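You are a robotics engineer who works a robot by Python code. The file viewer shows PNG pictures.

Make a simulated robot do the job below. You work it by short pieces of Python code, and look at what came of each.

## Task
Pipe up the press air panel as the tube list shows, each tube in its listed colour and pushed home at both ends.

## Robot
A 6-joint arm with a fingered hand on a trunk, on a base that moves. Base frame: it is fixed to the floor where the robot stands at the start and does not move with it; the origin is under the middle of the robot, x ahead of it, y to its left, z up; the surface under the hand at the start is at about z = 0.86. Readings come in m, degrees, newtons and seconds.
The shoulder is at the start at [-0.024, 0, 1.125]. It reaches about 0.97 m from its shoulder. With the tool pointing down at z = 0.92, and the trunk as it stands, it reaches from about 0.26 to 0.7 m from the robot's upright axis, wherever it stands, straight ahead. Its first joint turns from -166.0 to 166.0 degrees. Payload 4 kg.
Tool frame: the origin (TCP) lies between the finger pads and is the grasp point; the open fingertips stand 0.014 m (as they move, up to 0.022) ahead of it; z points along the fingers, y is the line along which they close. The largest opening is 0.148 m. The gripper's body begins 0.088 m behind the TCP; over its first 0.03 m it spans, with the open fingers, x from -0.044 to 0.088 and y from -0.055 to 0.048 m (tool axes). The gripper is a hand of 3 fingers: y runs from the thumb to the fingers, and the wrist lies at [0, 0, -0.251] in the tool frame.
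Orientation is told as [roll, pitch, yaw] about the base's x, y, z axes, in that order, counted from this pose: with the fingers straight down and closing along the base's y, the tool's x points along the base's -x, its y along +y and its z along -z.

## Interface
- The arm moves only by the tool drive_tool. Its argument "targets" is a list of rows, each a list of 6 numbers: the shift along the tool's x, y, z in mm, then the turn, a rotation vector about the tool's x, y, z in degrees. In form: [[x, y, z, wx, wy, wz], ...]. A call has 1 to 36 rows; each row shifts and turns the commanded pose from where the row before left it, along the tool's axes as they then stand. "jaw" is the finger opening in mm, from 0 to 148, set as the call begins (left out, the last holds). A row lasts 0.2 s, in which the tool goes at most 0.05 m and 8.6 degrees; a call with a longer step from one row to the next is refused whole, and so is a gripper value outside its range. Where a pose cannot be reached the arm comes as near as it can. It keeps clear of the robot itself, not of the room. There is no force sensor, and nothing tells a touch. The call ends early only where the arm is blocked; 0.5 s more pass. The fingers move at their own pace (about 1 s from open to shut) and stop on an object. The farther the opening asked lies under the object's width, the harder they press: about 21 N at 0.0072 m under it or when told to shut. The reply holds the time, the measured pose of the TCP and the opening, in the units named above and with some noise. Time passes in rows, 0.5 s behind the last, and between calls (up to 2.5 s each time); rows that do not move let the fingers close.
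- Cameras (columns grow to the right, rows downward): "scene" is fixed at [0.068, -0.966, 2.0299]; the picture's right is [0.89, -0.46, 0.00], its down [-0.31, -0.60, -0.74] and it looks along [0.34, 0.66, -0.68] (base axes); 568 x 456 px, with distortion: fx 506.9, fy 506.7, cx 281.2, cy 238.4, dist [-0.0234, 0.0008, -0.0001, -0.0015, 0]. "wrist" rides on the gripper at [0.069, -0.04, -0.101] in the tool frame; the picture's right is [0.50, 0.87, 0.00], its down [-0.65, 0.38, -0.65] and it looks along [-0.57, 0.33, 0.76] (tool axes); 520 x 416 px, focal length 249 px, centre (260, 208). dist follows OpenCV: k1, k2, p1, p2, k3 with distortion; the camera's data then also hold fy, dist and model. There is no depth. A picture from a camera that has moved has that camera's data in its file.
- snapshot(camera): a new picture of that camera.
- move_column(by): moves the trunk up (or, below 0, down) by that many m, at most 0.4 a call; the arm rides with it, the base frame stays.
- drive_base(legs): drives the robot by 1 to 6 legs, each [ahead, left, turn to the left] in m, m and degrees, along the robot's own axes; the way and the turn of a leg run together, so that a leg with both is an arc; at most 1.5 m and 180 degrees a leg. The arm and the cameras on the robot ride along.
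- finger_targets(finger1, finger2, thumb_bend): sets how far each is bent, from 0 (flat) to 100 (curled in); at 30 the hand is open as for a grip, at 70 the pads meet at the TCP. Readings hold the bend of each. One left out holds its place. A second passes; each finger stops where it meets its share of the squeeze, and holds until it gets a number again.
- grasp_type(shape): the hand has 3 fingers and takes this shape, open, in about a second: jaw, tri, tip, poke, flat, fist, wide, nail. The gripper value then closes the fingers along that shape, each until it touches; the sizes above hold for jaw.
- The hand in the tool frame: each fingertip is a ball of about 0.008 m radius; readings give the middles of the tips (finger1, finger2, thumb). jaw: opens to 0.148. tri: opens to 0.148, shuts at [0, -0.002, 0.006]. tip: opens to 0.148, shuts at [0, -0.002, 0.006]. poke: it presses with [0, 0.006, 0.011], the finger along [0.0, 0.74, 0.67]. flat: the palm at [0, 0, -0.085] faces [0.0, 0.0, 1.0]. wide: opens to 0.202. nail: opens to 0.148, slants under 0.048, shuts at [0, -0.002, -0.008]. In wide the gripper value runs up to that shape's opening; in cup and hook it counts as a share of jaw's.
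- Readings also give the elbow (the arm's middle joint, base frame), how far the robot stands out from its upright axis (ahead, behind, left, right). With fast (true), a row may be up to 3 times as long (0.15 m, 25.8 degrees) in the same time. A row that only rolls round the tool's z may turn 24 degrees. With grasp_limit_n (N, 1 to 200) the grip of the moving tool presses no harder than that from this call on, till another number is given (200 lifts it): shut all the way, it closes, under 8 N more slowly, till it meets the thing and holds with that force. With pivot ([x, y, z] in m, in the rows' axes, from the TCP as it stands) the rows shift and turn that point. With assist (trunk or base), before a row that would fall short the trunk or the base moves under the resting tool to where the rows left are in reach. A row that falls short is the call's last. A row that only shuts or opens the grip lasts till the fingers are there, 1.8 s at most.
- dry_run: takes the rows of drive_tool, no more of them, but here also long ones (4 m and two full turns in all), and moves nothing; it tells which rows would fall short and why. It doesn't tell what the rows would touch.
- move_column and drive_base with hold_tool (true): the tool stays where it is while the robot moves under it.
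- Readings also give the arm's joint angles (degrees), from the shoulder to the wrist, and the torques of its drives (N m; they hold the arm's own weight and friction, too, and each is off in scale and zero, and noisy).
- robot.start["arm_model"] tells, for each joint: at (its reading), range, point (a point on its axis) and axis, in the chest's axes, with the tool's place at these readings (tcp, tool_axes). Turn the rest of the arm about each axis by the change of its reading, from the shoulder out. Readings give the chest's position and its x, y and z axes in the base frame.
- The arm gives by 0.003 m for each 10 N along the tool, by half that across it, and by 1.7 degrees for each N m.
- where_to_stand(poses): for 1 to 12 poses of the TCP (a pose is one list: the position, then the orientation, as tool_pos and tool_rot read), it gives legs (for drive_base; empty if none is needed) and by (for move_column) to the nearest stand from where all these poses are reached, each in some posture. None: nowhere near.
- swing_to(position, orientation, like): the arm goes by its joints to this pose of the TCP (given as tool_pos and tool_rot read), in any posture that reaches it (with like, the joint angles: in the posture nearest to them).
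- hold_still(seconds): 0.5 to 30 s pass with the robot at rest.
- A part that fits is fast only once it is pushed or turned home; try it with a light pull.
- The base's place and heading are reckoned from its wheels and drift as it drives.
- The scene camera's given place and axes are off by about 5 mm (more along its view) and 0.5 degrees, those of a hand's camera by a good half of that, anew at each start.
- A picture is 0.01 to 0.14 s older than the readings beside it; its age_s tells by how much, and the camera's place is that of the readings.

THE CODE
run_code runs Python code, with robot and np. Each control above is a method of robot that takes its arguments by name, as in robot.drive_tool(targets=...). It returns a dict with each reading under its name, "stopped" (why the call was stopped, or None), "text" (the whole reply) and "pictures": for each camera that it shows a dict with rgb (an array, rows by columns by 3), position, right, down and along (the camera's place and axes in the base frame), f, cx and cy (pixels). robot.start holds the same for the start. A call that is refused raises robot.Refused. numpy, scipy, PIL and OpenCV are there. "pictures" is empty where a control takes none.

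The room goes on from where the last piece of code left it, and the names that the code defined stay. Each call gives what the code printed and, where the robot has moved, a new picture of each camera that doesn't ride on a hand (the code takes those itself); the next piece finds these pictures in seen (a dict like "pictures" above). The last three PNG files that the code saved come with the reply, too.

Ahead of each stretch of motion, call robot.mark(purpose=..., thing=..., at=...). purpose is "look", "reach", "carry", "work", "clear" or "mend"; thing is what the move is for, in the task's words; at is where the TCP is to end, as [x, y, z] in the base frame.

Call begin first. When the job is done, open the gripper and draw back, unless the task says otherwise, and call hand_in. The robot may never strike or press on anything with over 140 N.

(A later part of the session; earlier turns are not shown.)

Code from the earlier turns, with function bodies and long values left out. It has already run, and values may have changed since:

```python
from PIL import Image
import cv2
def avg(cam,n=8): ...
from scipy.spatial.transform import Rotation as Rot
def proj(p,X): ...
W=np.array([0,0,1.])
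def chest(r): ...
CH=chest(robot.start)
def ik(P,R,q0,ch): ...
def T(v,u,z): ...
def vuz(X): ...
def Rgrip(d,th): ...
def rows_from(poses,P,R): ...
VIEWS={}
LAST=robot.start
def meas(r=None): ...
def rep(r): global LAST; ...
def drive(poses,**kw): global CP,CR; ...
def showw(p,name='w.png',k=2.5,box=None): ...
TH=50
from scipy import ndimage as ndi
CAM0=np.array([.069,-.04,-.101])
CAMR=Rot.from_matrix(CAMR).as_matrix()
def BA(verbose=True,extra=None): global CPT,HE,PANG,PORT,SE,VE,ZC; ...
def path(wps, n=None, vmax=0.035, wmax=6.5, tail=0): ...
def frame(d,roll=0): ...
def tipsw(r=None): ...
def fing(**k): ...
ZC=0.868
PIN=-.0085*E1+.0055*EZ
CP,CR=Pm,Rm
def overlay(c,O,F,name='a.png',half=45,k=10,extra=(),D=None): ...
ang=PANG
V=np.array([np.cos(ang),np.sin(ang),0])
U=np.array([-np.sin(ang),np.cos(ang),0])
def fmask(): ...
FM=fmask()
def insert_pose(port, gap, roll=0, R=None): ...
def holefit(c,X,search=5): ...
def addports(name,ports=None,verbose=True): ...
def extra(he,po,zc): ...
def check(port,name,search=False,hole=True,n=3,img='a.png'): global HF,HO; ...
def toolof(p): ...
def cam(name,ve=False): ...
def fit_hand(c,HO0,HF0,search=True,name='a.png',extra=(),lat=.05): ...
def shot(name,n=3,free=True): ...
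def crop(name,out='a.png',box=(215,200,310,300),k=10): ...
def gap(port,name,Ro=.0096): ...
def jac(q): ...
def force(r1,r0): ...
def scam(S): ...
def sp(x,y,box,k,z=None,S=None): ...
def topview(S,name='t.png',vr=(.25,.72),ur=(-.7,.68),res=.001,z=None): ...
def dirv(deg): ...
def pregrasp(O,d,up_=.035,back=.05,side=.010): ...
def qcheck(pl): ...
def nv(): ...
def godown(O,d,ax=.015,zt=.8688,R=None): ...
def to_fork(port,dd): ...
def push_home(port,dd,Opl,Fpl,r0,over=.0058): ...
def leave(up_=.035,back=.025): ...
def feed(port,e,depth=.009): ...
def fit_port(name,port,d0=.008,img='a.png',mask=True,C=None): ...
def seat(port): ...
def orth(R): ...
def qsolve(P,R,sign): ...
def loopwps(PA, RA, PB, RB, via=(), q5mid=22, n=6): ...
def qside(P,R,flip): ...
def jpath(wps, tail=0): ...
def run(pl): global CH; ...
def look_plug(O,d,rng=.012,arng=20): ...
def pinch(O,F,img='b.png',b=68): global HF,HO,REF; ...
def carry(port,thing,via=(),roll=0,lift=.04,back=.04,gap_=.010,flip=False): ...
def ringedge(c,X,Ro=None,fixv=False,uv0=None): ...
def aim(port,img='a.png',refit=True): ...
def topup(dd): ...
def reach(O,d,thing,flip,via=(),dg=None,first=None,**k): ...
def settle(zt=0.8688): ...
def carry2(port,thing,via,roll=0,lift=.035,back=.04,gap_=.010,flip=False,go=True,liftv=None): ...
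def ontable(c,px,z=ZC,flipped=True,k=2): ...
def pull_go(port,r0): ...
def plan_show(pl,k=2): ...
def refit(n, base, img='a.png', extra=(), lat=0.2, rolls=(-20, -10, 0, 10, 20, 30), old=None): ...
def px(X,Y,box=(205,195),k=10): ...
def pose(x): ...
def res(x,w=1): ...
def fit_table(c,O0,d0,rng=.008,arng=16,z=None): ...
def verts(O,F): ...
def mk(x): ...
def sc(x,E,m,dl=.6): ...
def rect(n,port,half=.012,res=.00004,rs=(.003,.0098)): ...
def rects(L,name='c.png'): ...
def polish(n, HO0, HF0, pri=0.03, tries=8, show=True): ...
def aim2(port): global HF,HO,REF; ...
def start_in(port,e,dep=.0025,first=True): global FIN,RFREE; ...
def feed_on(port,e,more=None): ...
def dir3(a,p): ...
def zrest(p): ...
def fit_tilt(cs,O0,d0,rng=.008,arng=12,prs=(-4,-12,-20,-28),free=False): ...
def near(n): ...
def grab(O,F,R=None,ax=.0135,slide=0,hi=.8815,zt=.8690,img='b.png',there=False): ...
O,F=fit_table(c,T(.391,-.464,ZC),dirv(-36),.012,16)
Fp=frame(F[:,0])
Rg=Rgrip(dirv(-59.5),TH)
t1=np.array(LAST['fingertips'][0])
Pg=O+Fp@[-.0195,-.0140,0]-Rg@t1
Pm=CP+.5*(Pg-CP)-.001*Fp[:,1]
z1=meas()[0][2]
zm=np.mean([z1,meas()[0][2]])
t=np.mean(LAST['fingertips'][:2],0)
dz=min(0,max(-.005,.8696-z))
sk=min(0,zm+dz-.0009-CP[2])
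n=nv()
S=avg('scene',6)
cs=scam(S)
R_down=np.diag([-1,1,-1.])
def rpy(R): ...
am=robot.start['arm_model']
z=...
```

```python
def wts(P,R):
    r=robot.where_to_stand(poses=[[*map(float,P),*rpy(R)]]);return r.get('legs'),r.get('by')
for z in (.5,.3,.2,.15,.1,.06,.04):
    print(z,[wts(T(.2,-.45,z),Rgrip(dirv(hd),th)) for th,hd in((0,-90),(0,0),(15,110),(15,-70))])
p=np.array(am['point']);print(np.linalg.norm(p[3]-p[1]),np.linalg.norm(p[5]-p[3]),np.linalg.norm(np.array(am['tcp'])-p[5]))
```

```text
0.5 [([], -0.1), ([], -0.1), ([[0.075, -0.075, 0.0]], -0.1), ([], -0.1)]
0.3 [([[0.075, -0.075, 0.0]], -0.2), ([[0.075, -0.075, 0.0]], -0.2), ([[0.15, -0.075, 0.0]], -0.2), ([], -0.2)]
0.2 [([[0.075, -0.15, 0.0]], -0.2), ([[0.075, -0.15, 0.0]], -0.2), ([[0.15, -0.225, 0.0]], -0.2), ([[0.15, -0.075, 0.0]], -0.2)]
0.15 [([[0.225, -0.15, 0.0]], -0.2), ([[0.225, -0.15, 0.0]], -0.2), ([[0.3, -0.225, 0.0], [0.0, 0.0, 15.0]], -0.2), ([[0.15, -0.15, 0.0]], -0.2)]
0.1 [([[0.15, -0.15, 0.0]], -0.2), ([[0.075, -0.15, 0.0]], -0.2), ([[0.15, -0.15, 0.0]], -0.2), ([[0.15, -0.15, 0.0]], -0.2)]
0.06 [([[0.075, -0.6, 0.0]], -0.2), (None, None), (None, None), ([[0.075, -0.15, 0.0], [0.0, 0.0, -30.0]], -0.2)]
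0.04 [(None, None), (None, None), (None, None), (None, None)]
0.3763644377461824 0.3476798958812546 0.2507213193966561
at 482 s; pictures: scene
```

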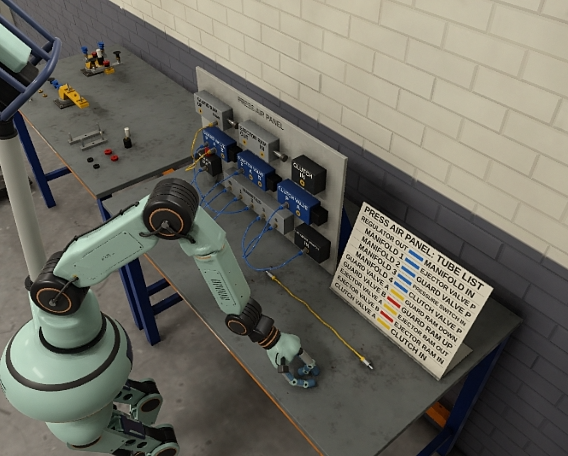

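```python
def fakecam(P,R):
    Rc=R@CAMR;c=dict(VIEWS['W182']);c.update(position=P+R@CAM0,right=Rc[:,0],down=Rc[:,1],along=Rc[:,2]);return c
print([k for k in cam('W182')])
def cover(P,R,pts):
    c=fakecam(P,R);X=np.array(pts);D=X-c['position'];z=D@c['along'];uv=np.c_[260+249*(D@c['right'])/z,208+249*(D@c['down'])/z]
    ok=(z>0)&(uv[:,0]>3)&(uv[:,0]<516)&(uv[:,1]>3)&(uv[:,1]<412);i=uv.clip(0,[519,415]).astype(int);return ok&(ndi.binary_dilation(FM>0,iterations=6)[i[:,1],i[:,0]]==0),uv
vv,uu=np.meshgrid(np.arange(.5,-.25,-.05),np.arange(-.05,-.95,-.05),indexing='ij');G=np.array([T(a,b,0) for a,b in zip(vv.ravel(),uu.ravel())])
print(FM.shape,FM.mean())
for P,hd,th in((T(.22,-.42,.98),-90,50),(T(.2,-.36,.98),-90,40),(T(.18,-.40,.95),-90,35)):
    R=Rgrip(dirv(hd),th);ok,uv=cover(P,R,G);print(np.round(qside(P,R,0)));print('\n'.join(''.join('#' if x else '.' for x in row) for row in ok.reshape(vv.shape)))
```

```text
['position', 'right', 'down', 'along', 'f', 'cx', 'cy', 'age_s', 'rgb', 'r', 'cmd', 'raw', 'T']
(416, 520) 0.059240939349112426
[  32.   17.    0.  137. -118.   35.  -20.]
#############.....
##############....
###############.##
##################
.#################
..################
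....##############
.....#############
......############
.......###########
........##########
.........#########
...........######.
............###...
..................
[  31.    9.    0.  142. -103.   26.  -34.]
########.......###
#########....#####
##########..######
##################
##################
##################
##################
##################
.#################
..################
...##############.
....###########...
.....#######......
.......###........
..................
[  40.   15.    0.  138. -111.   17.  -33.]
######........####
#######......#####
########....######
#########..#######
##################
##################
##################
##################
##################
.#################
..##############..
...###########....
....########......
.....#####........
.......#..........
at 482 s; pictures: none, as the robot has not moved
```

```python
Pl,Rl=T(.19,-.44,.96),Rgrip(dirv(-92),45)
pl=path([(CP+.04*W,CR,2),(T(.30,-.45,.96),Rgrip(dirv(-78),48),3),(Pl,Rl,3)])
robot.mark(purpose='mend',thing='red tube that fell on the floor: see where it lies',at=[float(x) for x in Pl])
run(pl);n=nv();shot(n,6);showw(cam(n),k=2)
```

```text
t 484.9 stop None tcp [ 0.1903 -0.4388  0.9595] err mm [ 0.3  1.2 -0.5] deg [-0.1   0.    0.01] q [  38.8   19.   135.2 -121.5   28.5  -20.2] tq [  0.74 -14.36  -4.18  -0.13   0.78   0.14] bend [65.0, 65.0, 95.0] op 0.0258
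at 485 s; pictures: scene, w.png
```

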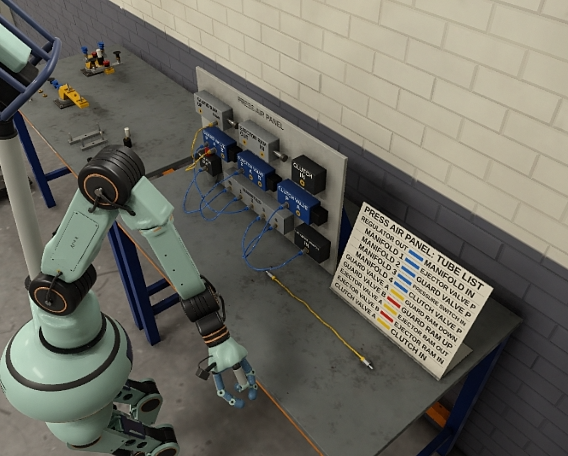

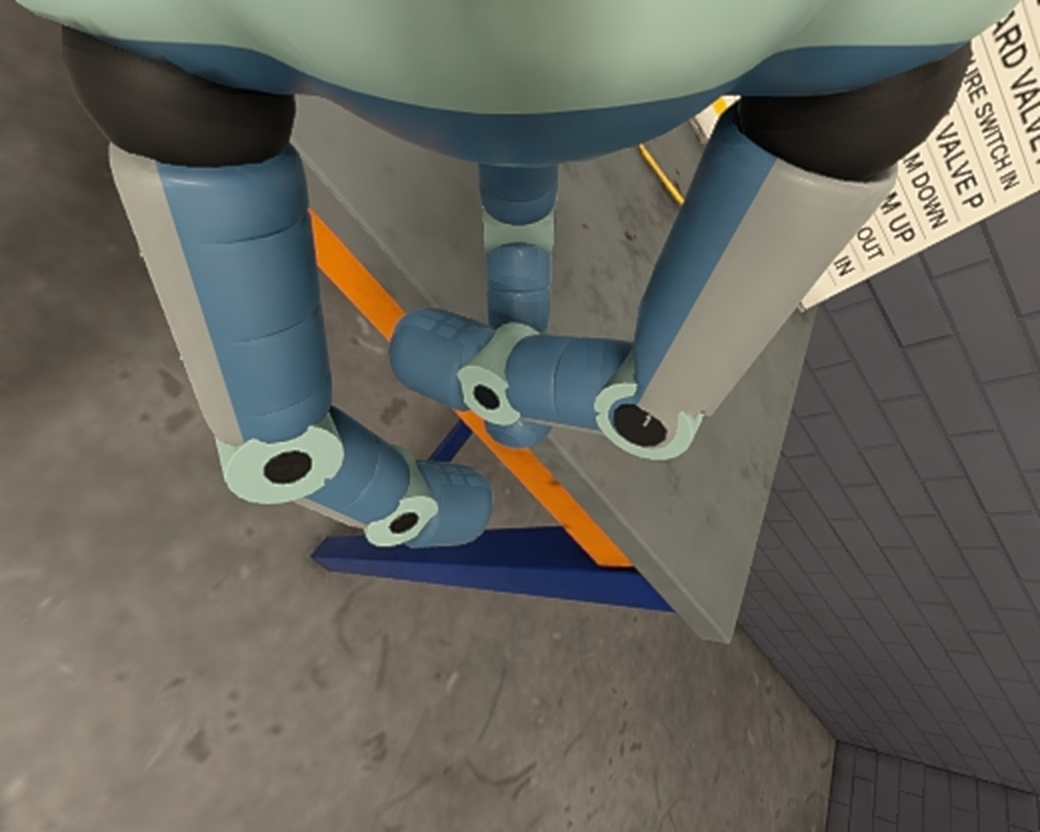

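```python
def floorview(c,name='t.png',vr=(-.4,1.0),ur=(-1.1,.5),res=.0016,z=.004,gam=.7,scene=False):
    vv,uu=np.meshgrid(np.arange(vr[1],vr[0],-res),np.arange(ur[1],ur[0],-res),indexing='ij')
    X=vv[...,None]*V+uu[...,None]*U+z*W;Xf=X.reshape(-1,3);uv=proj(c,Xf);uv[(Xf-c['position'])@c['along']<.02]=-99;uv=uv.reshape(*vv.shape,2).astype(np.float32)
    im=cv2.remap(((c['rgb']/255)**gam*255).astype(np.float32),uv[...,0],uv[...,1],cv2.INTER_CUBIC).clip(0,255).astype(np.uint8).copy()
    for u in np.arange(np.ceil(ur[0]*10),ur[1]*10)/10:
        x=int((ur[1]-u)/res);cv2.putText(im,'%.1f'%u,(x-10,im.shape[0]-4),0,.4,(255,255,255))
        for v in np.arange(np.ceil(vr[0]*10),vr[1]*10)/10:
            y=int((vr[1]-v)/res);cv2.drawMarker(im,(x,y),(255,255,255),cv2.MARKER_CROSS,6,1);cv2.putText(im,'%.1f'%v,(2,y+4),0,.4,(255,255,255))
    if name: Image.fromarray(im).save(name)
    return im
floorview(cam(n));S=avg('scene',4);c=dict(scam(S));c['rgb']=S['rgb'];_=floorview(c,'a.png')
```

```text
at 485 s; pictures: t.png, a.png
```

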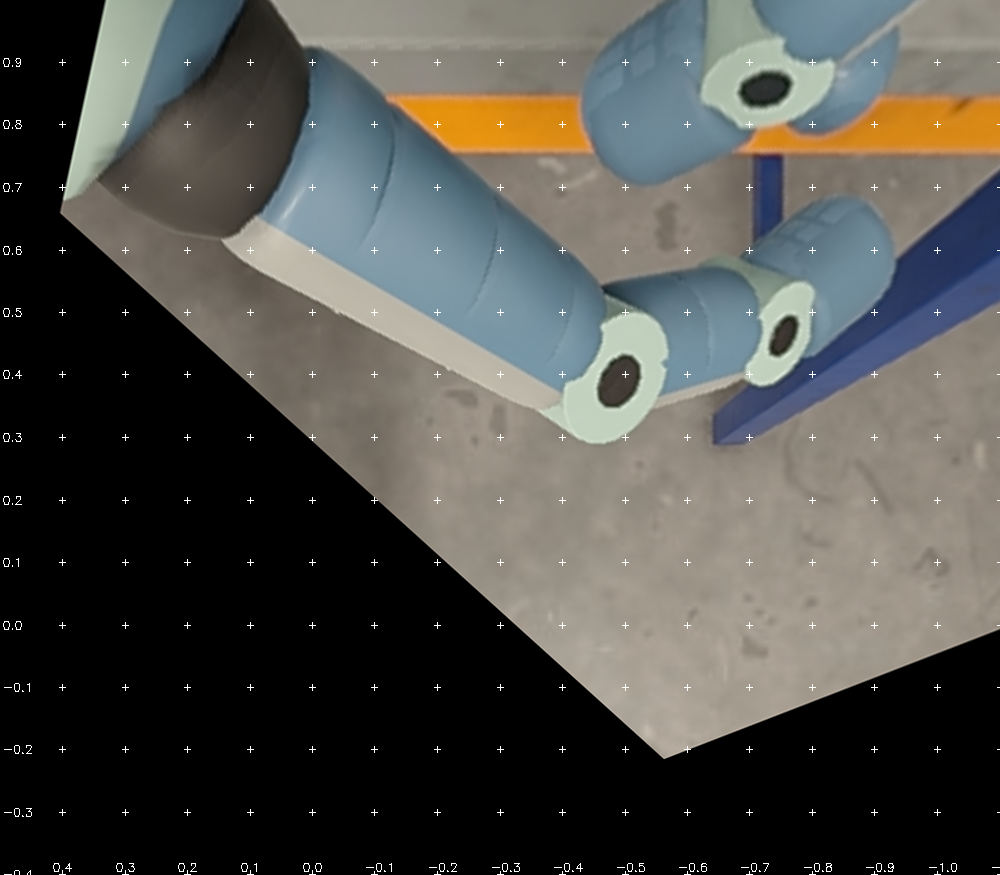

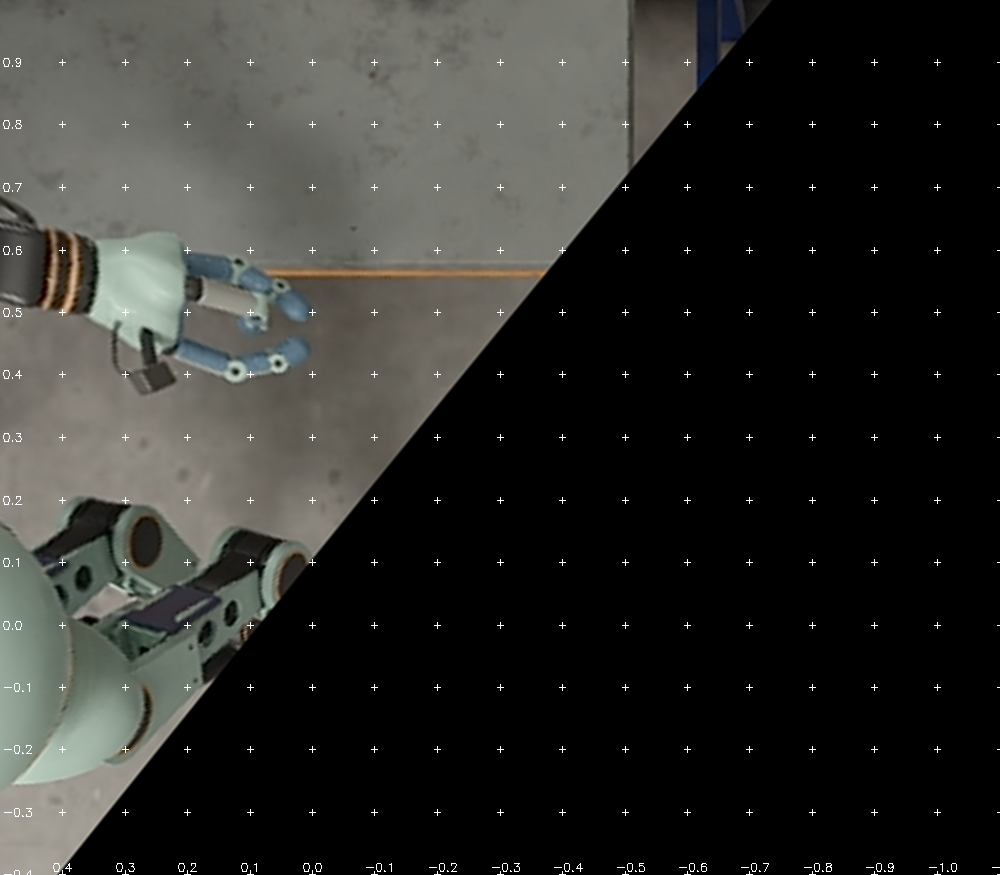

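```python
HM=np.zeros((832,1040),np.uint8)
cv2.fillPoly(HM,[np.array([(20,0),(1020,0),(970,110),(900,190),(700,450),(640,465),(550,440),(490,450),(385,360),(420,305),(480,320),(478,165),(305,110),(335,410),(490,470),(490,540),(375,550),(220,480),(105,150),(60,50)])],1)
HM=cv2.resize(HM,(520,416),interpolation=cv2.INTER_NEAREST)[::-1,::-1]
def cover(P,R,pts):
    c=fakecam(P,R);X=np.array(pts);D=X-c['position'];z=D@c['along'];uv=np.c_[260+249*(D@c['right'])/z,208+249*(D@c['down'])/z]
    ok=(z>0)&(uv[:,0]>3)&(uv[:,0]<516)&(uv[:,1]>3)&(uv[:,1]<412);i=uv.clip(0,[519,415]).astype(int);ok&=HM[i[:,1],i[:,0]]==0
    s=(.78-c['position'][2])/(X[:,2]-c['position'][2]);hit=c['position']+s[:,None]*D
    if c['position'][2]>.78: ok&=~((hit@V>.27)&(hit@U>-.72)&(hit@U<.59))
    return ok
vv,uu=np.meshgrid(np.arange(.8,-.65,-.1),np.arange(.2,-1.05,-.05),indexing='ij');G=np.array([T(a,b,0) for a,b in zip(vv.ravel(),uu.ravel())])
def showcov(L):
    cols=[]
    for P,hd,th in L:
        R=Rgrip(dirv(hd),th);ok=cover(P,R,G).reshape(vv.shape)
        try: q=np.round(qside(P,R,0))
        except Exception: q=None
        print(np.round(vuz(P),2),hd,th,q);cols.append([''.join('#' if x else '.' for x in row) for row in ok])
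    for i in range(vv.shape[0]): print('%4.1f '%vv[i,0]+'   '.join(c[i] for c in cols))
showcov([(T(.19,-.44,.96),-92,45),(T(.15,-.44,.90),-150,25),(T(.12,-.48,.85),-180,15),(T(.12,-.48,.8),-120,10)])
```

```text
[ 0.19 -0.44  0.96] -92 45 [  39.   19.    0.  135. -121.   28.  -21.]
[ 0.15 -0.44  0.9 ] -150 25 [ 44.  32.   0. 110. -33.  39. -59.]
[ 0.12 -0.48  0.85] -180 15 [ 54.  42.   0.  98. -11.  41. -57.]
[ 0.12 -0.48  0.8 ] -120 10 [  57.   44.    0.  108.   -5.   17. -123.]
 0.8 .........................   .........................   ...........#######.......   #.......###..............
 0.7 .........................   ......#####......###.....   ..........#######.......#   ##......#####............
 0.6 ##...........####.......#   ......######....####.....   ........########......###   ####.........############
 0.5 #####.................###   ......######......###....   .......##########....###.   #####..........##########
 0.4 ...######...........#####   ......#######.......##...   .......##########.....##.   ##########....###########
 0.3 .....########.###########   .....##########......####   ........#########.....##.   #########################
 0.2 .......##################   .....####################   .........##########...###   .########################
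 0.1 .........################   .....####################   ..........###############   ..#######################
 0.0 ...........##############   .........################   ............#############   ...######################
-0.1 .............#########...   ............#############   .............############   .........................
-0.2 ................#........   ...............##########   ..............###########   .........................
-0.3 .........................   ..................#######   ...............##########   .........................
-0.4 .........................   .....................####   ................#########   .........................
-0.5 .........................   .........................   .................########   .........................
-0.6 .........................   .........................   ..................#######   .........................
at 485 s; pictures: none, as the robot has not moved
```

```python
seen0=cover(CP,CR,G);sc_=proj(scam(S),G);seenS=(sc_[:,1]<452)&(G@V<.55)
wgt=np.exp(-(((G@V-.05)/.4)**2+((G@U+.45)/.35)**2))*~seen0*~seenS
res=[]
for v_ in (.19,.1,0,-.1):
  for u_ in (-.44,-.52,-.6):
    for z_ in (.96,.85):
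      for hd in range(-210,-29,20):
        for th in (0,15,30,45):
            P=T(v_,u_,z_);R=Rgrip(dirv(hd),th);res.append(((cover(P,R,G)*wgt).sum()/wgt.sum(),v_,u_,z_,hd,th))
res.sort(reverse=True)
for r_ in res[:12]: print(np.round(r_,2))
print([np.round(r_,2).tolist() for r_ in res if r_[1]>=0 and r_[2]>-.55][:5])
showcov([(T(*r_[1:4]),r_[4],r_[5]) for r_ in res[:2]+[r_ for r_ in res if r_[1]>=0 and r_[2]>-.55][:2]])
```

```text
[  0.81  -0.1   -0.6    0.96 -30.     0.  ]
[  0.79   0.    -0.6    0.96 -30.     0.  ]
[  0.78  -0.1   -0.6    0.85 -30.     0.  ]
[  0.76  -0.1   -0.6    0.96 -50.     0.  ]
[  0.76   0.1   -0.6    0.96 -30.     0.  ]
[  0.75  -0.1   -0.52   0.96 -30.     0.  ]
[   0.75    0.1    -0.44    0.96 -210.     30.  ]
[  0.75  -0.1   -0.52   0.96 -50.     0.  ]
[  0.75   0.    -0.6    0.85 -30.     0.  ]
[  0.74   0.    -0.52   0.96 -30.     0.  ]
[  0.74   0.    -0.6    0.96 -50.     0.  ]
[  0.74  -0.1   -0.6    0.85 -50.     0.  ]
[[0.75, 0.1, -0.44, 0.96, -210.0, 30.0], [0.74, 0.0, -0.52, 0.96, -30.0, 0.0], [0.72, 0.0, -0.52, 0.96, -50.0, 0.0], [0.72, 0.0, -0.52, 0.85, -30.0, 0.0], [0.72, 0.1, -0.52, 0.96, -30.0, 0.0]]
[-0.1  -0.6   0.96] -30 0 [ 86.  45.   0.  76.   9.  59. 107.]
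[ 0.   -0.6   0.96] -30 0 [ 77.  43.   0.  77.   9.  58. 117.]
[ 0.1  -0.44  0.96] -210 30 [ 54.  37.   0.  91. -12.  73. -31.]
[-0.   -0.52  0.96] -30 0 [ 77.  32.   0.  98.  10.  49. 115.]
 0.8 ################.........   ##################.......   .........................   ################.........
 0.7 ##################.......   ##################.......   .........................   ################.........
 0.6 ##################.......   ##################.......   ..................#######   ################.........
 0.5 ##################.......   ..################.......   .............############   ################.........
 0.4 ..################.......   ...###############.......   ........##############...   .###############.........
 0.3 ...###############.......   ...###############.......   .......###########.......   .###############.........
 0.2 ...###############.......   ..################.......   .......##########........   .###############.........
 0.1 ..################.......   ..################.......   .......##########.....###   ################.........
 0.0 ..################.......   ..################.......   .......#########.....####   ################.........
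-0.1 ..################.......   ..#....###########.......   .......#########.....##..   ##....##########.........
-0.2 ..#....###########.......   ##......##########.......   .......##########....#...   #.....##########.........
-0.3 ##......##########.......   #.......##########.......   .......###############...   ......##########.........
-0.4 #.......##########.......   .......###########.......   .......################..   ......##########.........
-0.5 .......###########.......   ......############.......   .......################..   .....###########.........
-0.6 ......############.......   .....#############.......   ......#################..   ....############.........
at 485 s; pictures: none, as the robot has not moved
```

```python
Pl,Rl=T(.02,-.55,.96),Rgrip(dirv(-50),0)
pl,QQ=jpath([(Pl,Rl,4,0)]);plan_show(pl,4)
robot.mark(purpose='mend',thing='red tube that fell on the floor: see where it lies',at=[float(x) for x in Pl])
run(pl);n=nv();shot(n,6);showw(cam(n),k=2);_=floorview(cam(n),vr=(-.7,1.0))
```

```text
rows 48 q min [  39.   19.   90. -119.   29.  -19.] max [ 75.  36. 135.   9.  52. 138.] end [ 75.  36.  90.   9.  52. 138.] pitch [45. 45. 44. 44. 45. 46. 47. 49. 53. 57. 62. 67. 73. 78. 83. 88.]
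[ 0.188 -0.441  0.96 ] wrist [ 0.197 -0.264  1.137] cam [ 0.12  -0.392  1.058] dir -94 pitch -5
[ 0.179 -0.447  0.96 ] wrist [ 0.203 -0.27   1.136] cam [ 0.11  -0.381  1.046] dir -107 pitch -5
[ 0.166 -0.455  0.96 ] wrist [ 0.21  -0.282  1.136] cam [ 0.107 -0.366  1.03 ] dir -123 pitch -8
[ 0.152 -0.465  0.96 ] wrist [ 0.218 -0.299  1.137] cam [ 0.115 -0.353  1.012] dir -142 pitch -14
[ 0.135 -0.475  0.96 ] wrist [ 0.224 -0.324  1.14 ] cam [ 0.139 -0.352  0.996] dir -162 pitch -24
[ 0.118 -0.486  0.96 ] wrist [ 0.224 -0.358  1.148] cam [ 0.17  -0.372  0.987] dir 176 pitch -38
[ 0.101 -0.498  0.96 ] wrist [ 0.215 -0.397  1.159] cam [ 0.195 -0.416  0.992] dir 152 pitch -54
[ 0.083 -0.509  0.96 ] wrist [ 0.194 -0.438  1.173] cam [ 0.198 -0.477  1.008] dir 115 pitch -69
[ 0.066 -0.52   0.96 ] wrist [ 0.162 -0.476  1.188] cam [ 0.173 -0.539  1.03 ] dir 49 pitch -74
[ 0.051 -0.53   0.96 ] wrist [ 0.122 -0.508  1.2  ] cam [ 0.125 -0.586  1.049] dir -2 pitch -67
[ 0.037 -0.539  0.96 ] wrist [ 0.08  -0.53   1.207] cam [ 0.07  -0.614  1.06 ] dir -27 pitch -58
[ 0.026 -0.546  0.96 ] wrist [ 0.042 -0.544  1.21 ] cam [ 0.021 -0.624  1.062] dir -42 pitch -53
[ 0.02 -0.55  0.96] wrist [ 0.02  -0.55   1.211] cam [-0.007 -0.625  1.061] dir -50 pitch -50
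t 492.5 stop None tcp [ 0.0545 -0.5264  0.9612] err mm [-0.   1.3  1.2] deg [-0.    0.14 -0.08] q [ 61.7  32.3  97.1 -17.3  47.4 105.8] tq [  1.67 -19.79  -5.67  -0.26   0.05   0.09] bend [65.0, 65.0, 95.0] op 0.0258
t 495.1 stop None tcp [ 0.022  -0.5502  0.9617] err mm [ 2.  -0.2  1.7] deg [ 0.21 -0.09  0.11] q [ 74.6  36.3  89.8   9.4  52.4 137.4] tq [  2.13 -20.11  -6.71   0.15   0.06   0.04] bend [65.0, 65.0, 96.0] op 0.0258
at 495 s; pictures: scene, w.png, t.png
```

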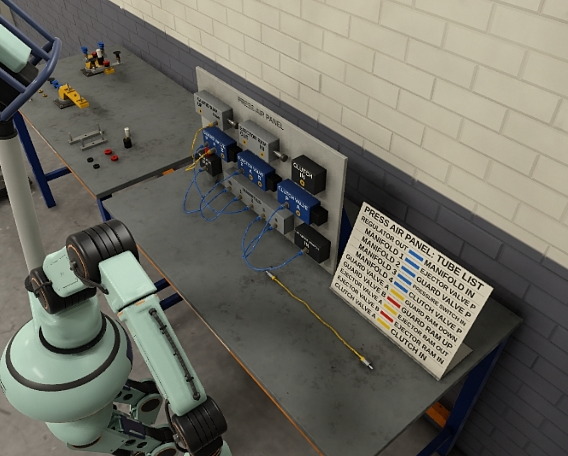

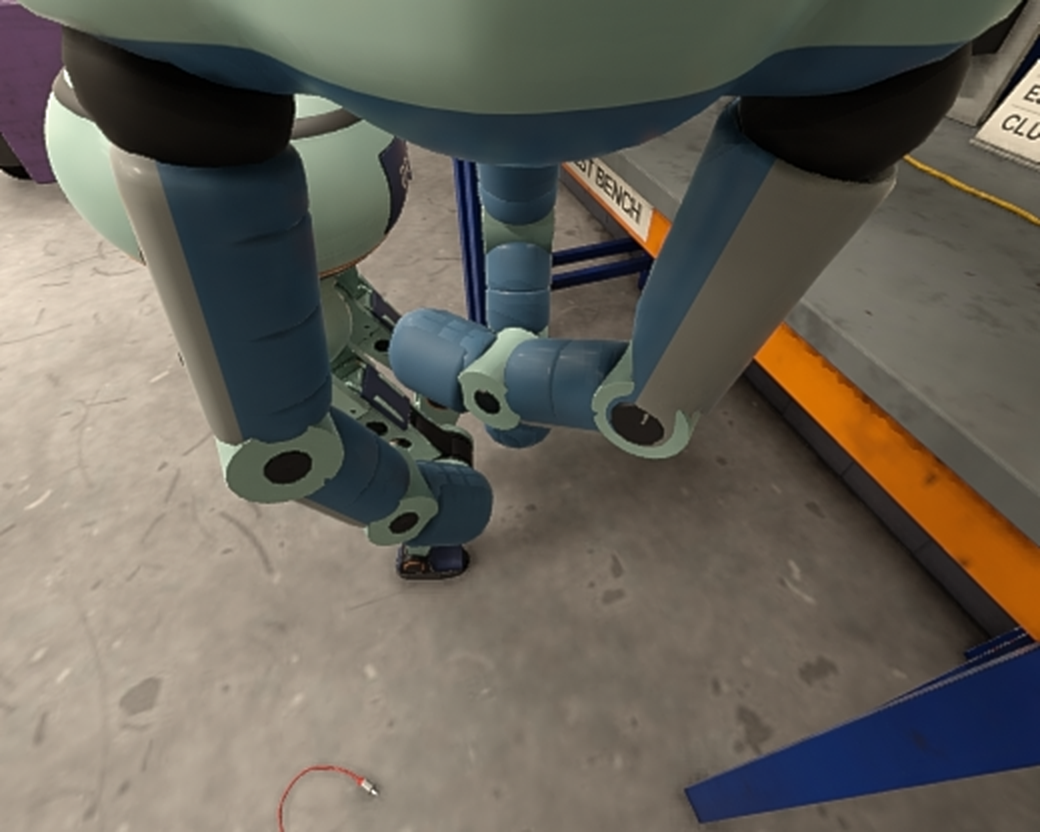

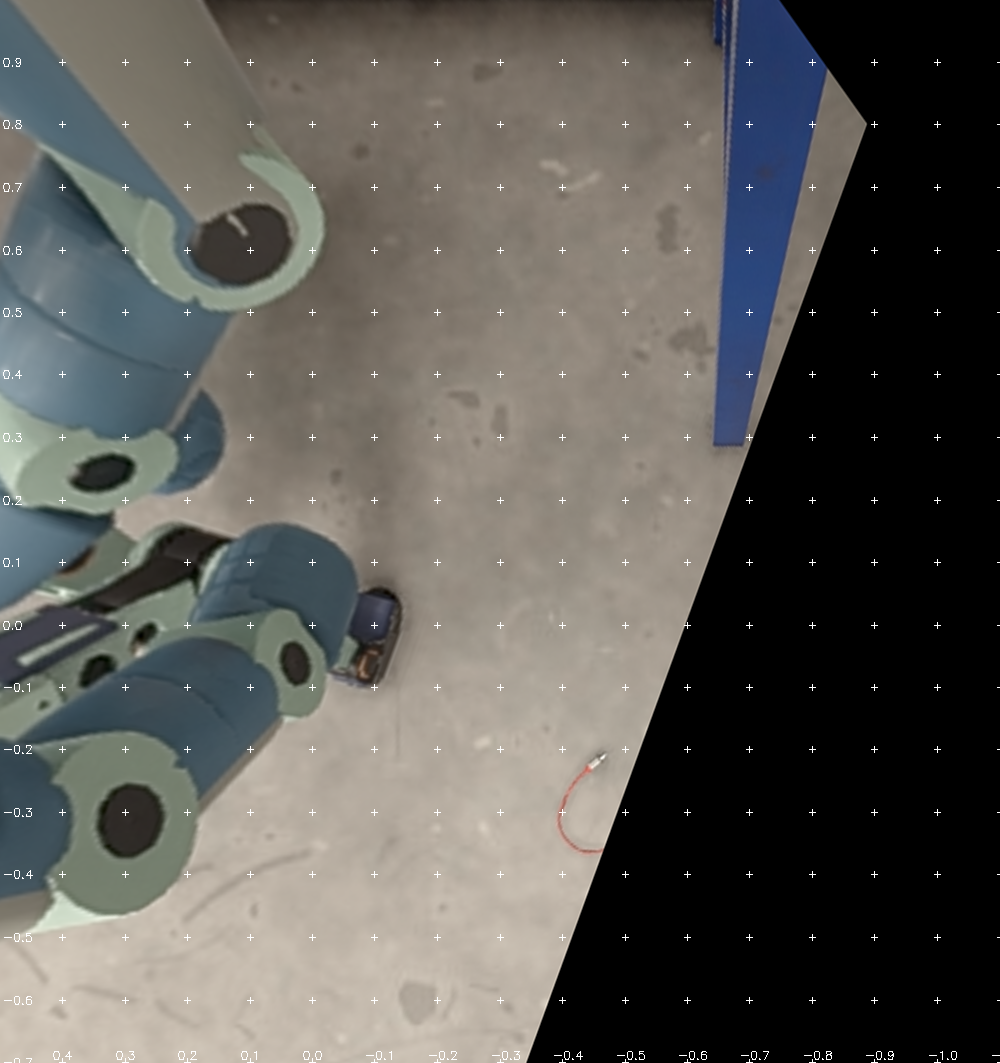

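```python
def hb(deg): return np.array([np.cos(np.radians(deg)),np.sin(np.radians(deg)),0])
for z in (.09,.06):
    print('z',z)
    for x in (.5,.45,.4,.35,.3,.25,.2,.1):
        row=''
        for y in np.arange(.4,-.41,-.1):
            lg,by=wts(np.array([x,y,z]),Rgrip(hb(50),0));row+=' #' if lg==[] else ' .'
        print(x,row)
print(PIN,CAM0)
```

```text
z 0.09
0.5  . . . . . . . . .
0.45  . . . . . . . . .
0.4  . . . . . . . . .
0.35  . . . . . . . . .
0.3  . . . # . # . . .
0.25  . . # . . . # . .
0.2  . . . . . . . . .
0.1  . . . . . . . . .
z 0.06
0.5  . . . . . . . . .
0.45  . . . . . . . . .
0.4  . . . . . . . . .
0.35  . . . . . . . . .
0.3  . . . . . . . . .
0.25  . . . . . . . . .
0.2  . . . . . . . . .
0.1  . . . . . . . . .
[0.     0.0085 0.0055] [ 0.069 -0.04  -0.101]
at 495 s; pictures: scene
```

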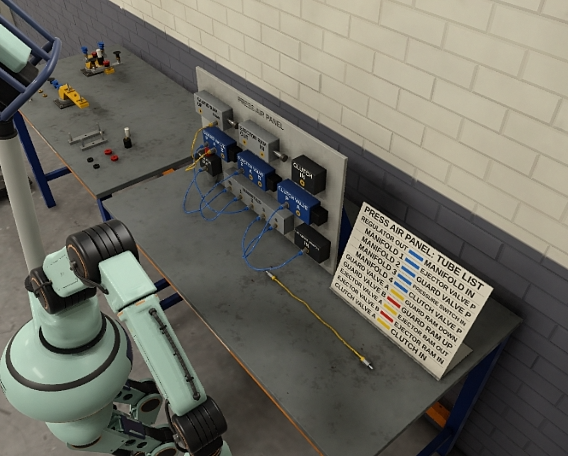

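```python
HOME=dict(CH=CH,xy=LAST['robot x, y, heading'],PORT={k:v.copy() for k,v in PORT.items()},V=V.copy(),U=U.copy(),ang=ang,ZC=ZC)
PLUGF=T(-.217,-.458,.0077)
robot.mark(purpose='mend',thing='red tube that fell on the floor: step up to it and crouch',at=[float(PLUGF[0]),float(PLUGF[1]),.0145])
r=robot.drive_base(legs=[[.011,-.173,-70.]],hold_tool=True);print(r['text']);rep(r)
assert not r['stopped']
r=robot.move_column(by=-.275);print(r['text']);rep(r);CH=chest(r)
```

```text
time: 505.6
tool_pos: [0.1141, -0.5429, 0.9603]
tool_rot: [0.0, 0.2, 49.2]
opening: 0.0255
shape: fingers
bend: [65.0, 65.0, 96.0]
fingertips: [[0.0154, 0.0082, 0.0055], [-0.0147, 0.0088, 0.0068], [0.0008, 0.0254, -0.0283]]
joint angles: [-9.1, 20.8, 0.0, 108.4, -2.0, 43.2, 158.6]
joint torques: [-0.07, -16.84, -0.83, -5.88, -0.03, 0.11, 0.13]
elbow: [-0.0086, -0.3061, 1.4383]
trunk travel left (down, up): [-0.275, 0.042]
robot x, y, heading: [-0.0893, -0.1362, -72.5]
stands out: [0.544, 0.278, 0.35, 0.26]
chest position: [-0.1032, -0.0863, 1.1296]
chest axes: [[0.2943, -0.9465, -0.1322], [0.9549, 0.2969, -0.0003], [0.0396, -0.1261, 0.9912]]
t 505.6 stop None tcp [-0.0022 -0.5548  0.9603] err mm [-22.2  -4.8   0.3] deg [-0.12  0.16 -2.89] q [ -9.1  20.8 108.4  -2.   43.2 158.6] tq [ -0.07 -16.84  -5.88  -0.03   0.11   0.13] bend [65.0, 65.0, 96.0] op 0.0255
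time: 509.5
tool_pos: [0.1135, -0.5413, 0.6866]
tool_rot: [0.2, 0.1, 49.3]
opening: 0.0258
shape: fingers
bend: [65.0, 65.0, 94.0]
fingertips: [[0.0154, 0.0082, 0.0055], [-0.0147, 0.0088, 0.0068], [0.0008, 0.0254, -0.0283]]
joint angles: [-9.8, 13.1, 0.0, 110.8, -3.7, 42.5, 160.3]
joint torques: [-0.57, -16.19, -0.7, -5.97, 0.12, 0.02, 0.09]
elbow: [-0.0127, -0.3144, 1.1678]
trunk travel left (down, up): [0.0, 0.317]
robot x, y, heading: [-0.0894, -0.1362, -72.5]
stands out: [0.544, 0.307, 0.349, 0.26]
chest position: [-0.101, -0.0989, 0.8566]
chest axes: [[0.2881, -0.9265, -0.2421], [0.9549, 0.297, 0.0], [0.0719, -0.2312, 0.9703]]
t 509.5 stop None tcp [-0.0024 -0.5531  0.6866] err mm [ -22.4   -3.1 -273.4] deg [ 0.09  0.2  -2.79] q [ -9.8  13.1 110.8  -3.7  42.5 160.3] tq [ -0.57 -16.19  -5.97   0.12   0.02   0.09] bend [65.0, 65.0, 94.0] op 0.0258
at 509 s; pictures: scene
```

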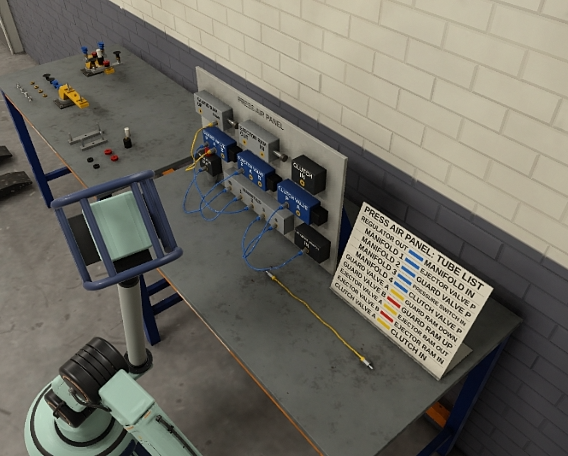

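```python
def resync(show=True):
    # commanded pose of the controller, read back through a dry run of no shift
    global CP,CR
    CP,CR=meas();r=robot.dry_run(targets=[[0,0,0,0,0,0]]);print(r['text']);print({k:r[k] for k in r if k not in('text','pictures')});print(np.round(tipsw(),4))
resync()
n=nv();shot(n,6);showw(cam(n),k=2);_=floorview(cam(n),vr=(-.6,.4),ur=(-.85,.0),res=.001)
for z in (.1,.05,.0145,.0):
    P=PLUGF.copy();P[2]=z;R=Rgrip(dirv(-48),0);q,er=ik(P,R,[30,100,0,50,0,10,160],CH);print(z,np.round(q),er)
    print(robot.dry_run(targets=rows_from([(P,R)],CP,CR))['text'])
```

```text
every row is in reach
fingertips at the last pose, as now bent (base frame): [[0.098, -0.549, 0.68], [0.117, -0.525, 0.68], [0.095, -0.526, 0.714]]
{'stopped': None, 'every row is in reach': '', 'fingertips at the last pose, as now bent (base frame)': [[0.098, -0.549, 0.68], [0.117, -0.525, 0.68], [0.095, -0.526, 0.714]]}
[[ 0.0972 -0.5476  0.6812]
 [ 0.1164 -0.5244  0.6798]
 [ 0.0938 -0.5254  0.715 ]]
0.1 [ 16.  95.   0.  75. -55.  -5. 183.] 5.346339037093375e-12
would fall short: row 1 (row 1: the arm can't take that pose from this posture; short by 0.286 m and 2.0 degrees; another posture of the arm reaches the last pose; with assist the robot looks for a place from which the rows are in reach)
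fingertips at the last pose, as now bent (base frame): [[-0.13, -0.504, 0.093], [-0.114, -0.479, 0.093], [-0.135, -0.481, 0.127]]
0.05 [ 16. 104.   0.  61.  61.   4.  67.] 2.1062869214394977e-12
would fall short: row 1 (row 1: the arm can't take that pose from this posture; short by 0.324 m and 2.0 degrees; another posture of the arm reaches the last pose; with assist the robot looks for a place from which the rows are in reach)
fingertips at the last pose, as now bent (base frame): [[-0.13, -0.504, 0.043], [-0.113, -0.479, 0.043], [-0.135, -0.482, 0.077]]
0.0145 [ 16. 112.   0.  47.  27.   8. 101.] 6.825897493454166e-08
would fall short: row 1 (row 1: the arm can't take that pose from this posture; short by 0.363 m and 2.0 degrees; another posture of the arm reaches the last pose; with assist the robot looks for a place from which the rows are in reach)
fingertips at the last pose, as now bent (base frame): [[-0.13, -0.504, 0.007], [-0.113, -0.479, 0.007], [-0.135, -0.482, 0.041]]
0.0 [ 15. 116.   0.  40.  20.  11. 109.] 1.2684303671295688e-08
would fall short: row 1 (row 1: the arm can't take that pose from this posture; short by 0.37 m and 2.0 degrees; another posture of the arm reaches the last pose; with assist the robot looks for a place from which the rows are in reach)
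fingertips at the last pose, as now bent (base frame): [[-0.13, -0.504, -0.007], [-0.113, -0.479, -0.007], [-0.135, -0.482, 0.027]]
at 509 s; pictures: scene, w.png, t.png
```

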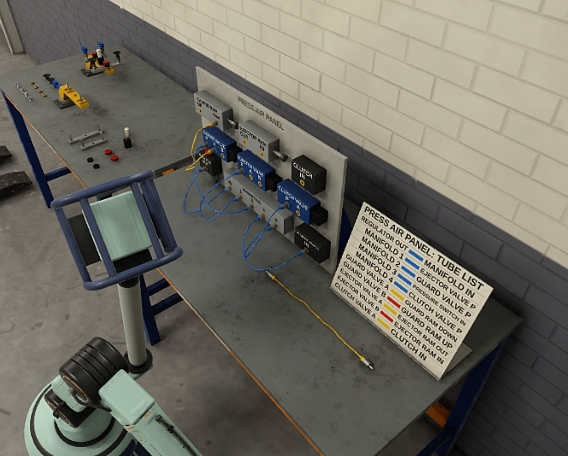

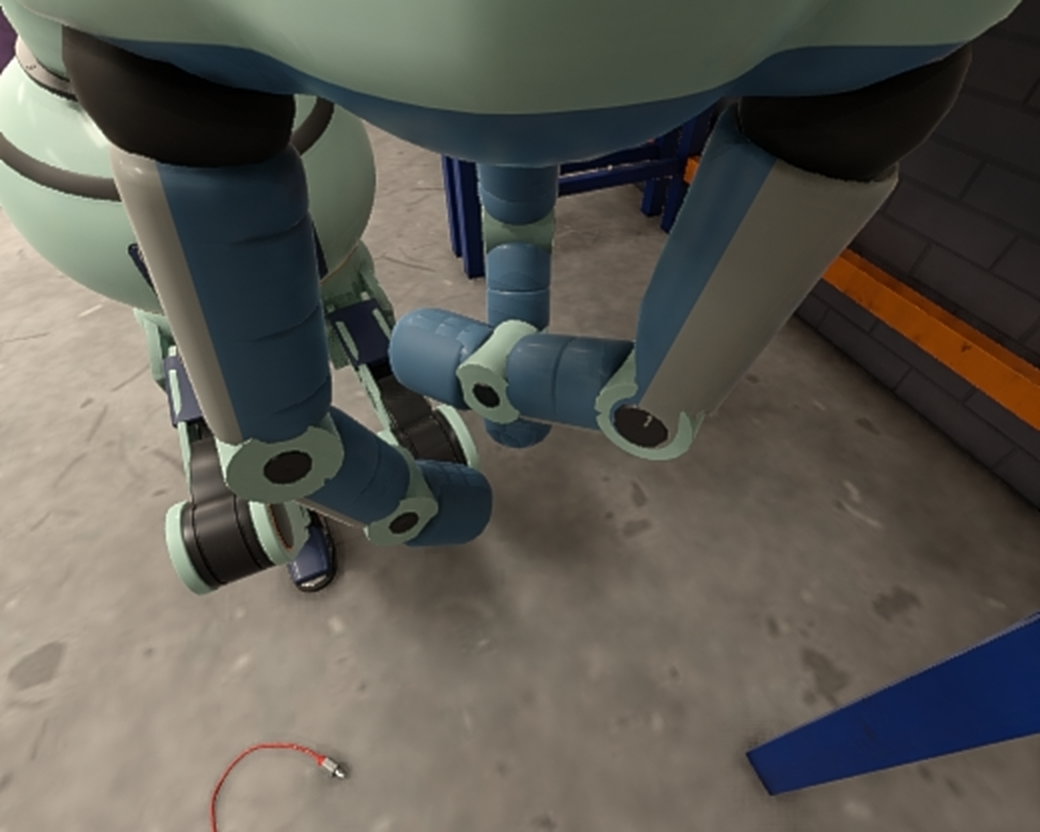

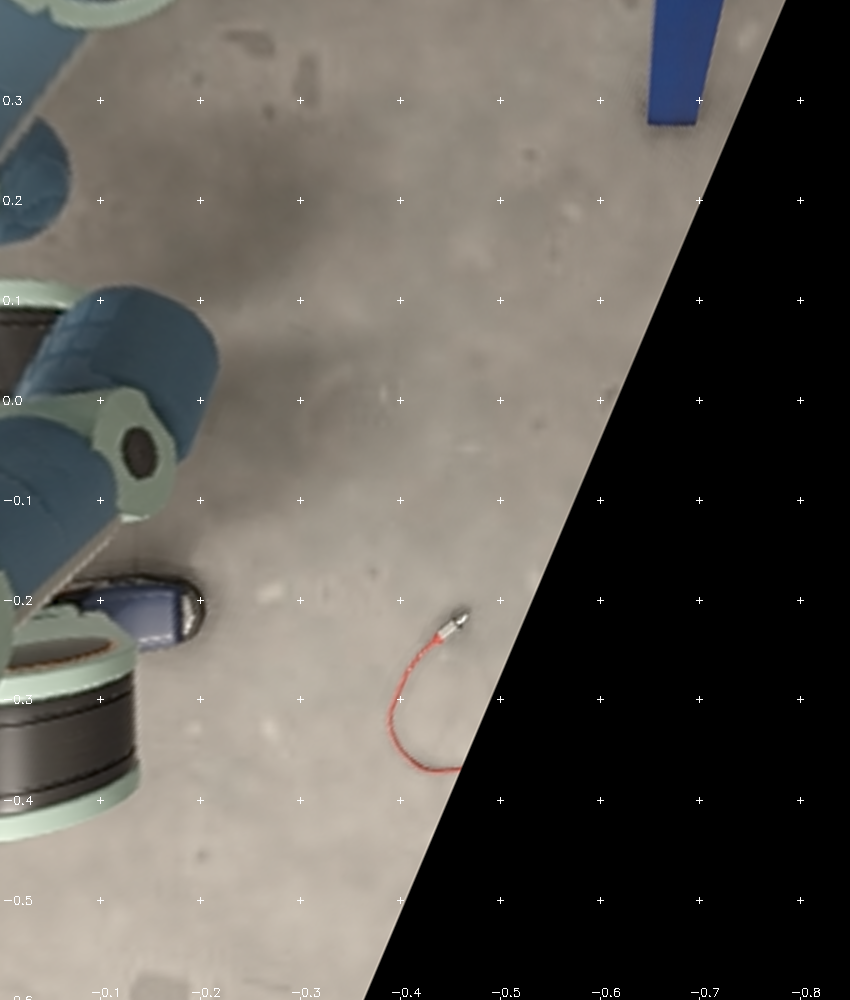

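```python
t=np.array(robot.dry_run(targets=[[0,0,0,0,0,0]])['fingertips at the last pose, as now bent (base frame)']);CP=CP+(t-tipsw()).mean(0);print(vuz(CP))
def qside(P,R,flip,_old=qside if 'qside0' not in globals() else qside0):
    if P[2]<.6:
        q=ik(P,R,[16,108,0,50,20,12,110],CH)[0];return q
    return _old(P,R,flip)
qside0=qside.__defaults__[0]
O=T(-.222,-.456,.0077);d=dirv(-50)
Rn=Rgrip(d,-6);Pn=O-.0135*d-Rn@PIN+.035*W-.008*d
print(np.round(qside(Pn,Rn,0)))
pl,QQ=jpath([(Pn+.10*W-.01*U,None,4,0),(Pn,Rn,4,0)]);plan_show(pl,3);print(np.round(QQ[::3]))
print(robot.dry_run(targets=rows_from(pl,CP,CR))['text'])
```

```text
[-0.0018 -0.5541  0.6859]
[ 15. 105.   0.  58.  -7.   8. 137.]
rows 26 q min [ -9.  15.  58.  -7.   8. 137.] max [ 15. 105. 111.  -4.  42. 160.] end [ 15. 105.  58.  -7.   8. 137.] pitch [89. 84. 80. 76. 74. 75. 77. 81. 83.]
[-0.008 -0.552  0.672] wrist [-0.005 -0.557  0.923] cam [-0.037 -0.627  0.772] dir -53 pitch -51
[-0.032 -0.541  0.614] wrist [-0.023 -0.564  0.863] cam [-0.06  -0.623  0.708] dir -51 pitch -55
[-0.065 -0.527  0.537] wrist [-0.051 -0.57   0.784] cam [-0.09  -0.617  0.625] dir -48 pitch -60
[-0.103 -0.511  0.448] wrist [-0.086 -0.571  0.691] cam [-0.128 -0.606  0.531] dir -44 pitch -63
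[-0.143 -0.494  0.353] wrist [-0.128 -0.561  0.594] cam [-0.169 -0.592  0.432] dir -41 pitch -64
[-0.183 -0.477  0.258] wrist [-0.17  -0.542  0.5  ] cam [-0.211 -0.573  0.338] dir -42 pitch -63
[-0.22  -0.46   0.169] wrist [-0.207 -0.514  0.414] cam [-0.248 -0.553  0.254] dir -46 pitch -61
[-0.23  -0.452  0.104] wrist [-0.215 -0.49   0.352] cam [-0.255 -0.541  0.194] dir -48 pitch -59
[-0.23  -0.448  0.058] wrist [-0.214 -0.472  0.308] cam [-0.251 -0.532  0.153] dir -50 pitch -57
[-0.23  -0.446  0.047] wrist [-0.213 -0.467  0.297] cam [-0.251 -0.529  0.144] dir -50 pitch -56
[[ -9.  15. 111.  -4.  42. 160.]
 [ -7.  22. 111.  -4.  39. 158.]
 [ -3.  32. 110.  -5.  34. 155.]
 [  1.  44. 106.  -5.  30. 152.]
 [  6.  58. 100.  -5.  24. 148.]
 [ 10.  72.  90.  -6.  19. 145.]
 [ 14.  85.  79.  -6.  14. 141.]
 [ 15.  95.  69.  -7.  11. 139.]
 [ 15. 103.  60.  -7.   8. 138.]]
every row is in reach
fingertips at the last pose, as now bent (base frame): [[-0.147, -0.493, 0.041], [-0.129, -0.469, 0.041], [-0.148, -0.473, 0.077]]
at 509 s; pictures: scene
```

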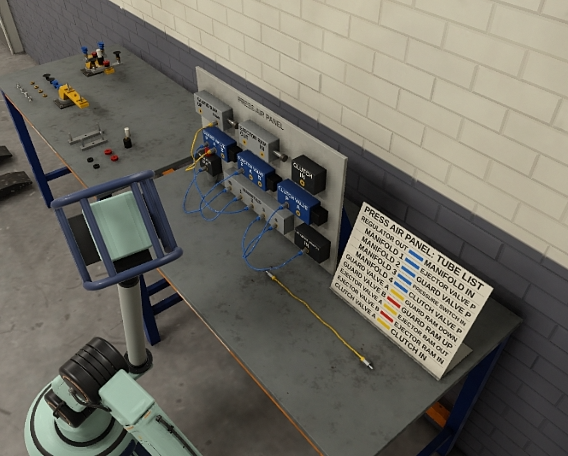

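```python
print(robot.dry_run(targets=rows_from(pl+[(Pn-.02*W+.004*d,Rn),(Pn-.04*W+.008*d,Rn)],CP,CR))['text'])
robot.mark(purpose='mend',thing='red tube that fell on the floor: reach its plug',at=[float(x) for x in Pn])
fing(finger1=61,finger2=61);run(pl);n=nv();shot(n,4);c=cam(n);showw(c,k=2)
O,F=fit_table(c,O,d,.012,16,z=.0077);overlay(c,O,F,k=8)
```

```text
every row is in reach
fingertips at the last pose, as now bent (base frame): [[-0.141, -0.498, 0.001], [-0.123, -0.474, 0.001], [-0.142, -0.478, 0.037]]
t 510.4 stop None tcp [-0.0024 -0.5533  0.6864] err mm [-0.6  0.8  0.5] deg [0. 0. 0.] q [ -9.8  13.1 110.8  -3.7  42.5 160.3] tq [ -0.42 -16.45  -5.68   0.07   0.08   0.06] bend [61.0, 61.0, 96.0] op 0.0274
tips [[-12.3, 22.1, 6.5], [-12.9, -20.7, 5.6], [-25.4, 0.8, -28.3]] world [[-0.0274, -0.5568, 0.68], [0.0063, -0.5305, 0.6808], [-0.0183, -0.5336, 0.7148]]
t 516.1 stop None tcp [-0.2299 -0.4478  0.0461] err mm [ 0.1 -1.3 -1.2] deg [-0.22 -0.05 -0.09] q [ 15.3 105.3  56.8  -5.3   8.  135.6] tq [  1.52 -18.74  -1.14   0.16   0.05   0.08] bend [61.0, 61.0, 96.0] op 0.0275
plug [-0.2208 -0.4572  0.0077] dir -49.5 roll 23.4 score 6.65
at 516 s; pictures: scene, w.png, a.png
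```

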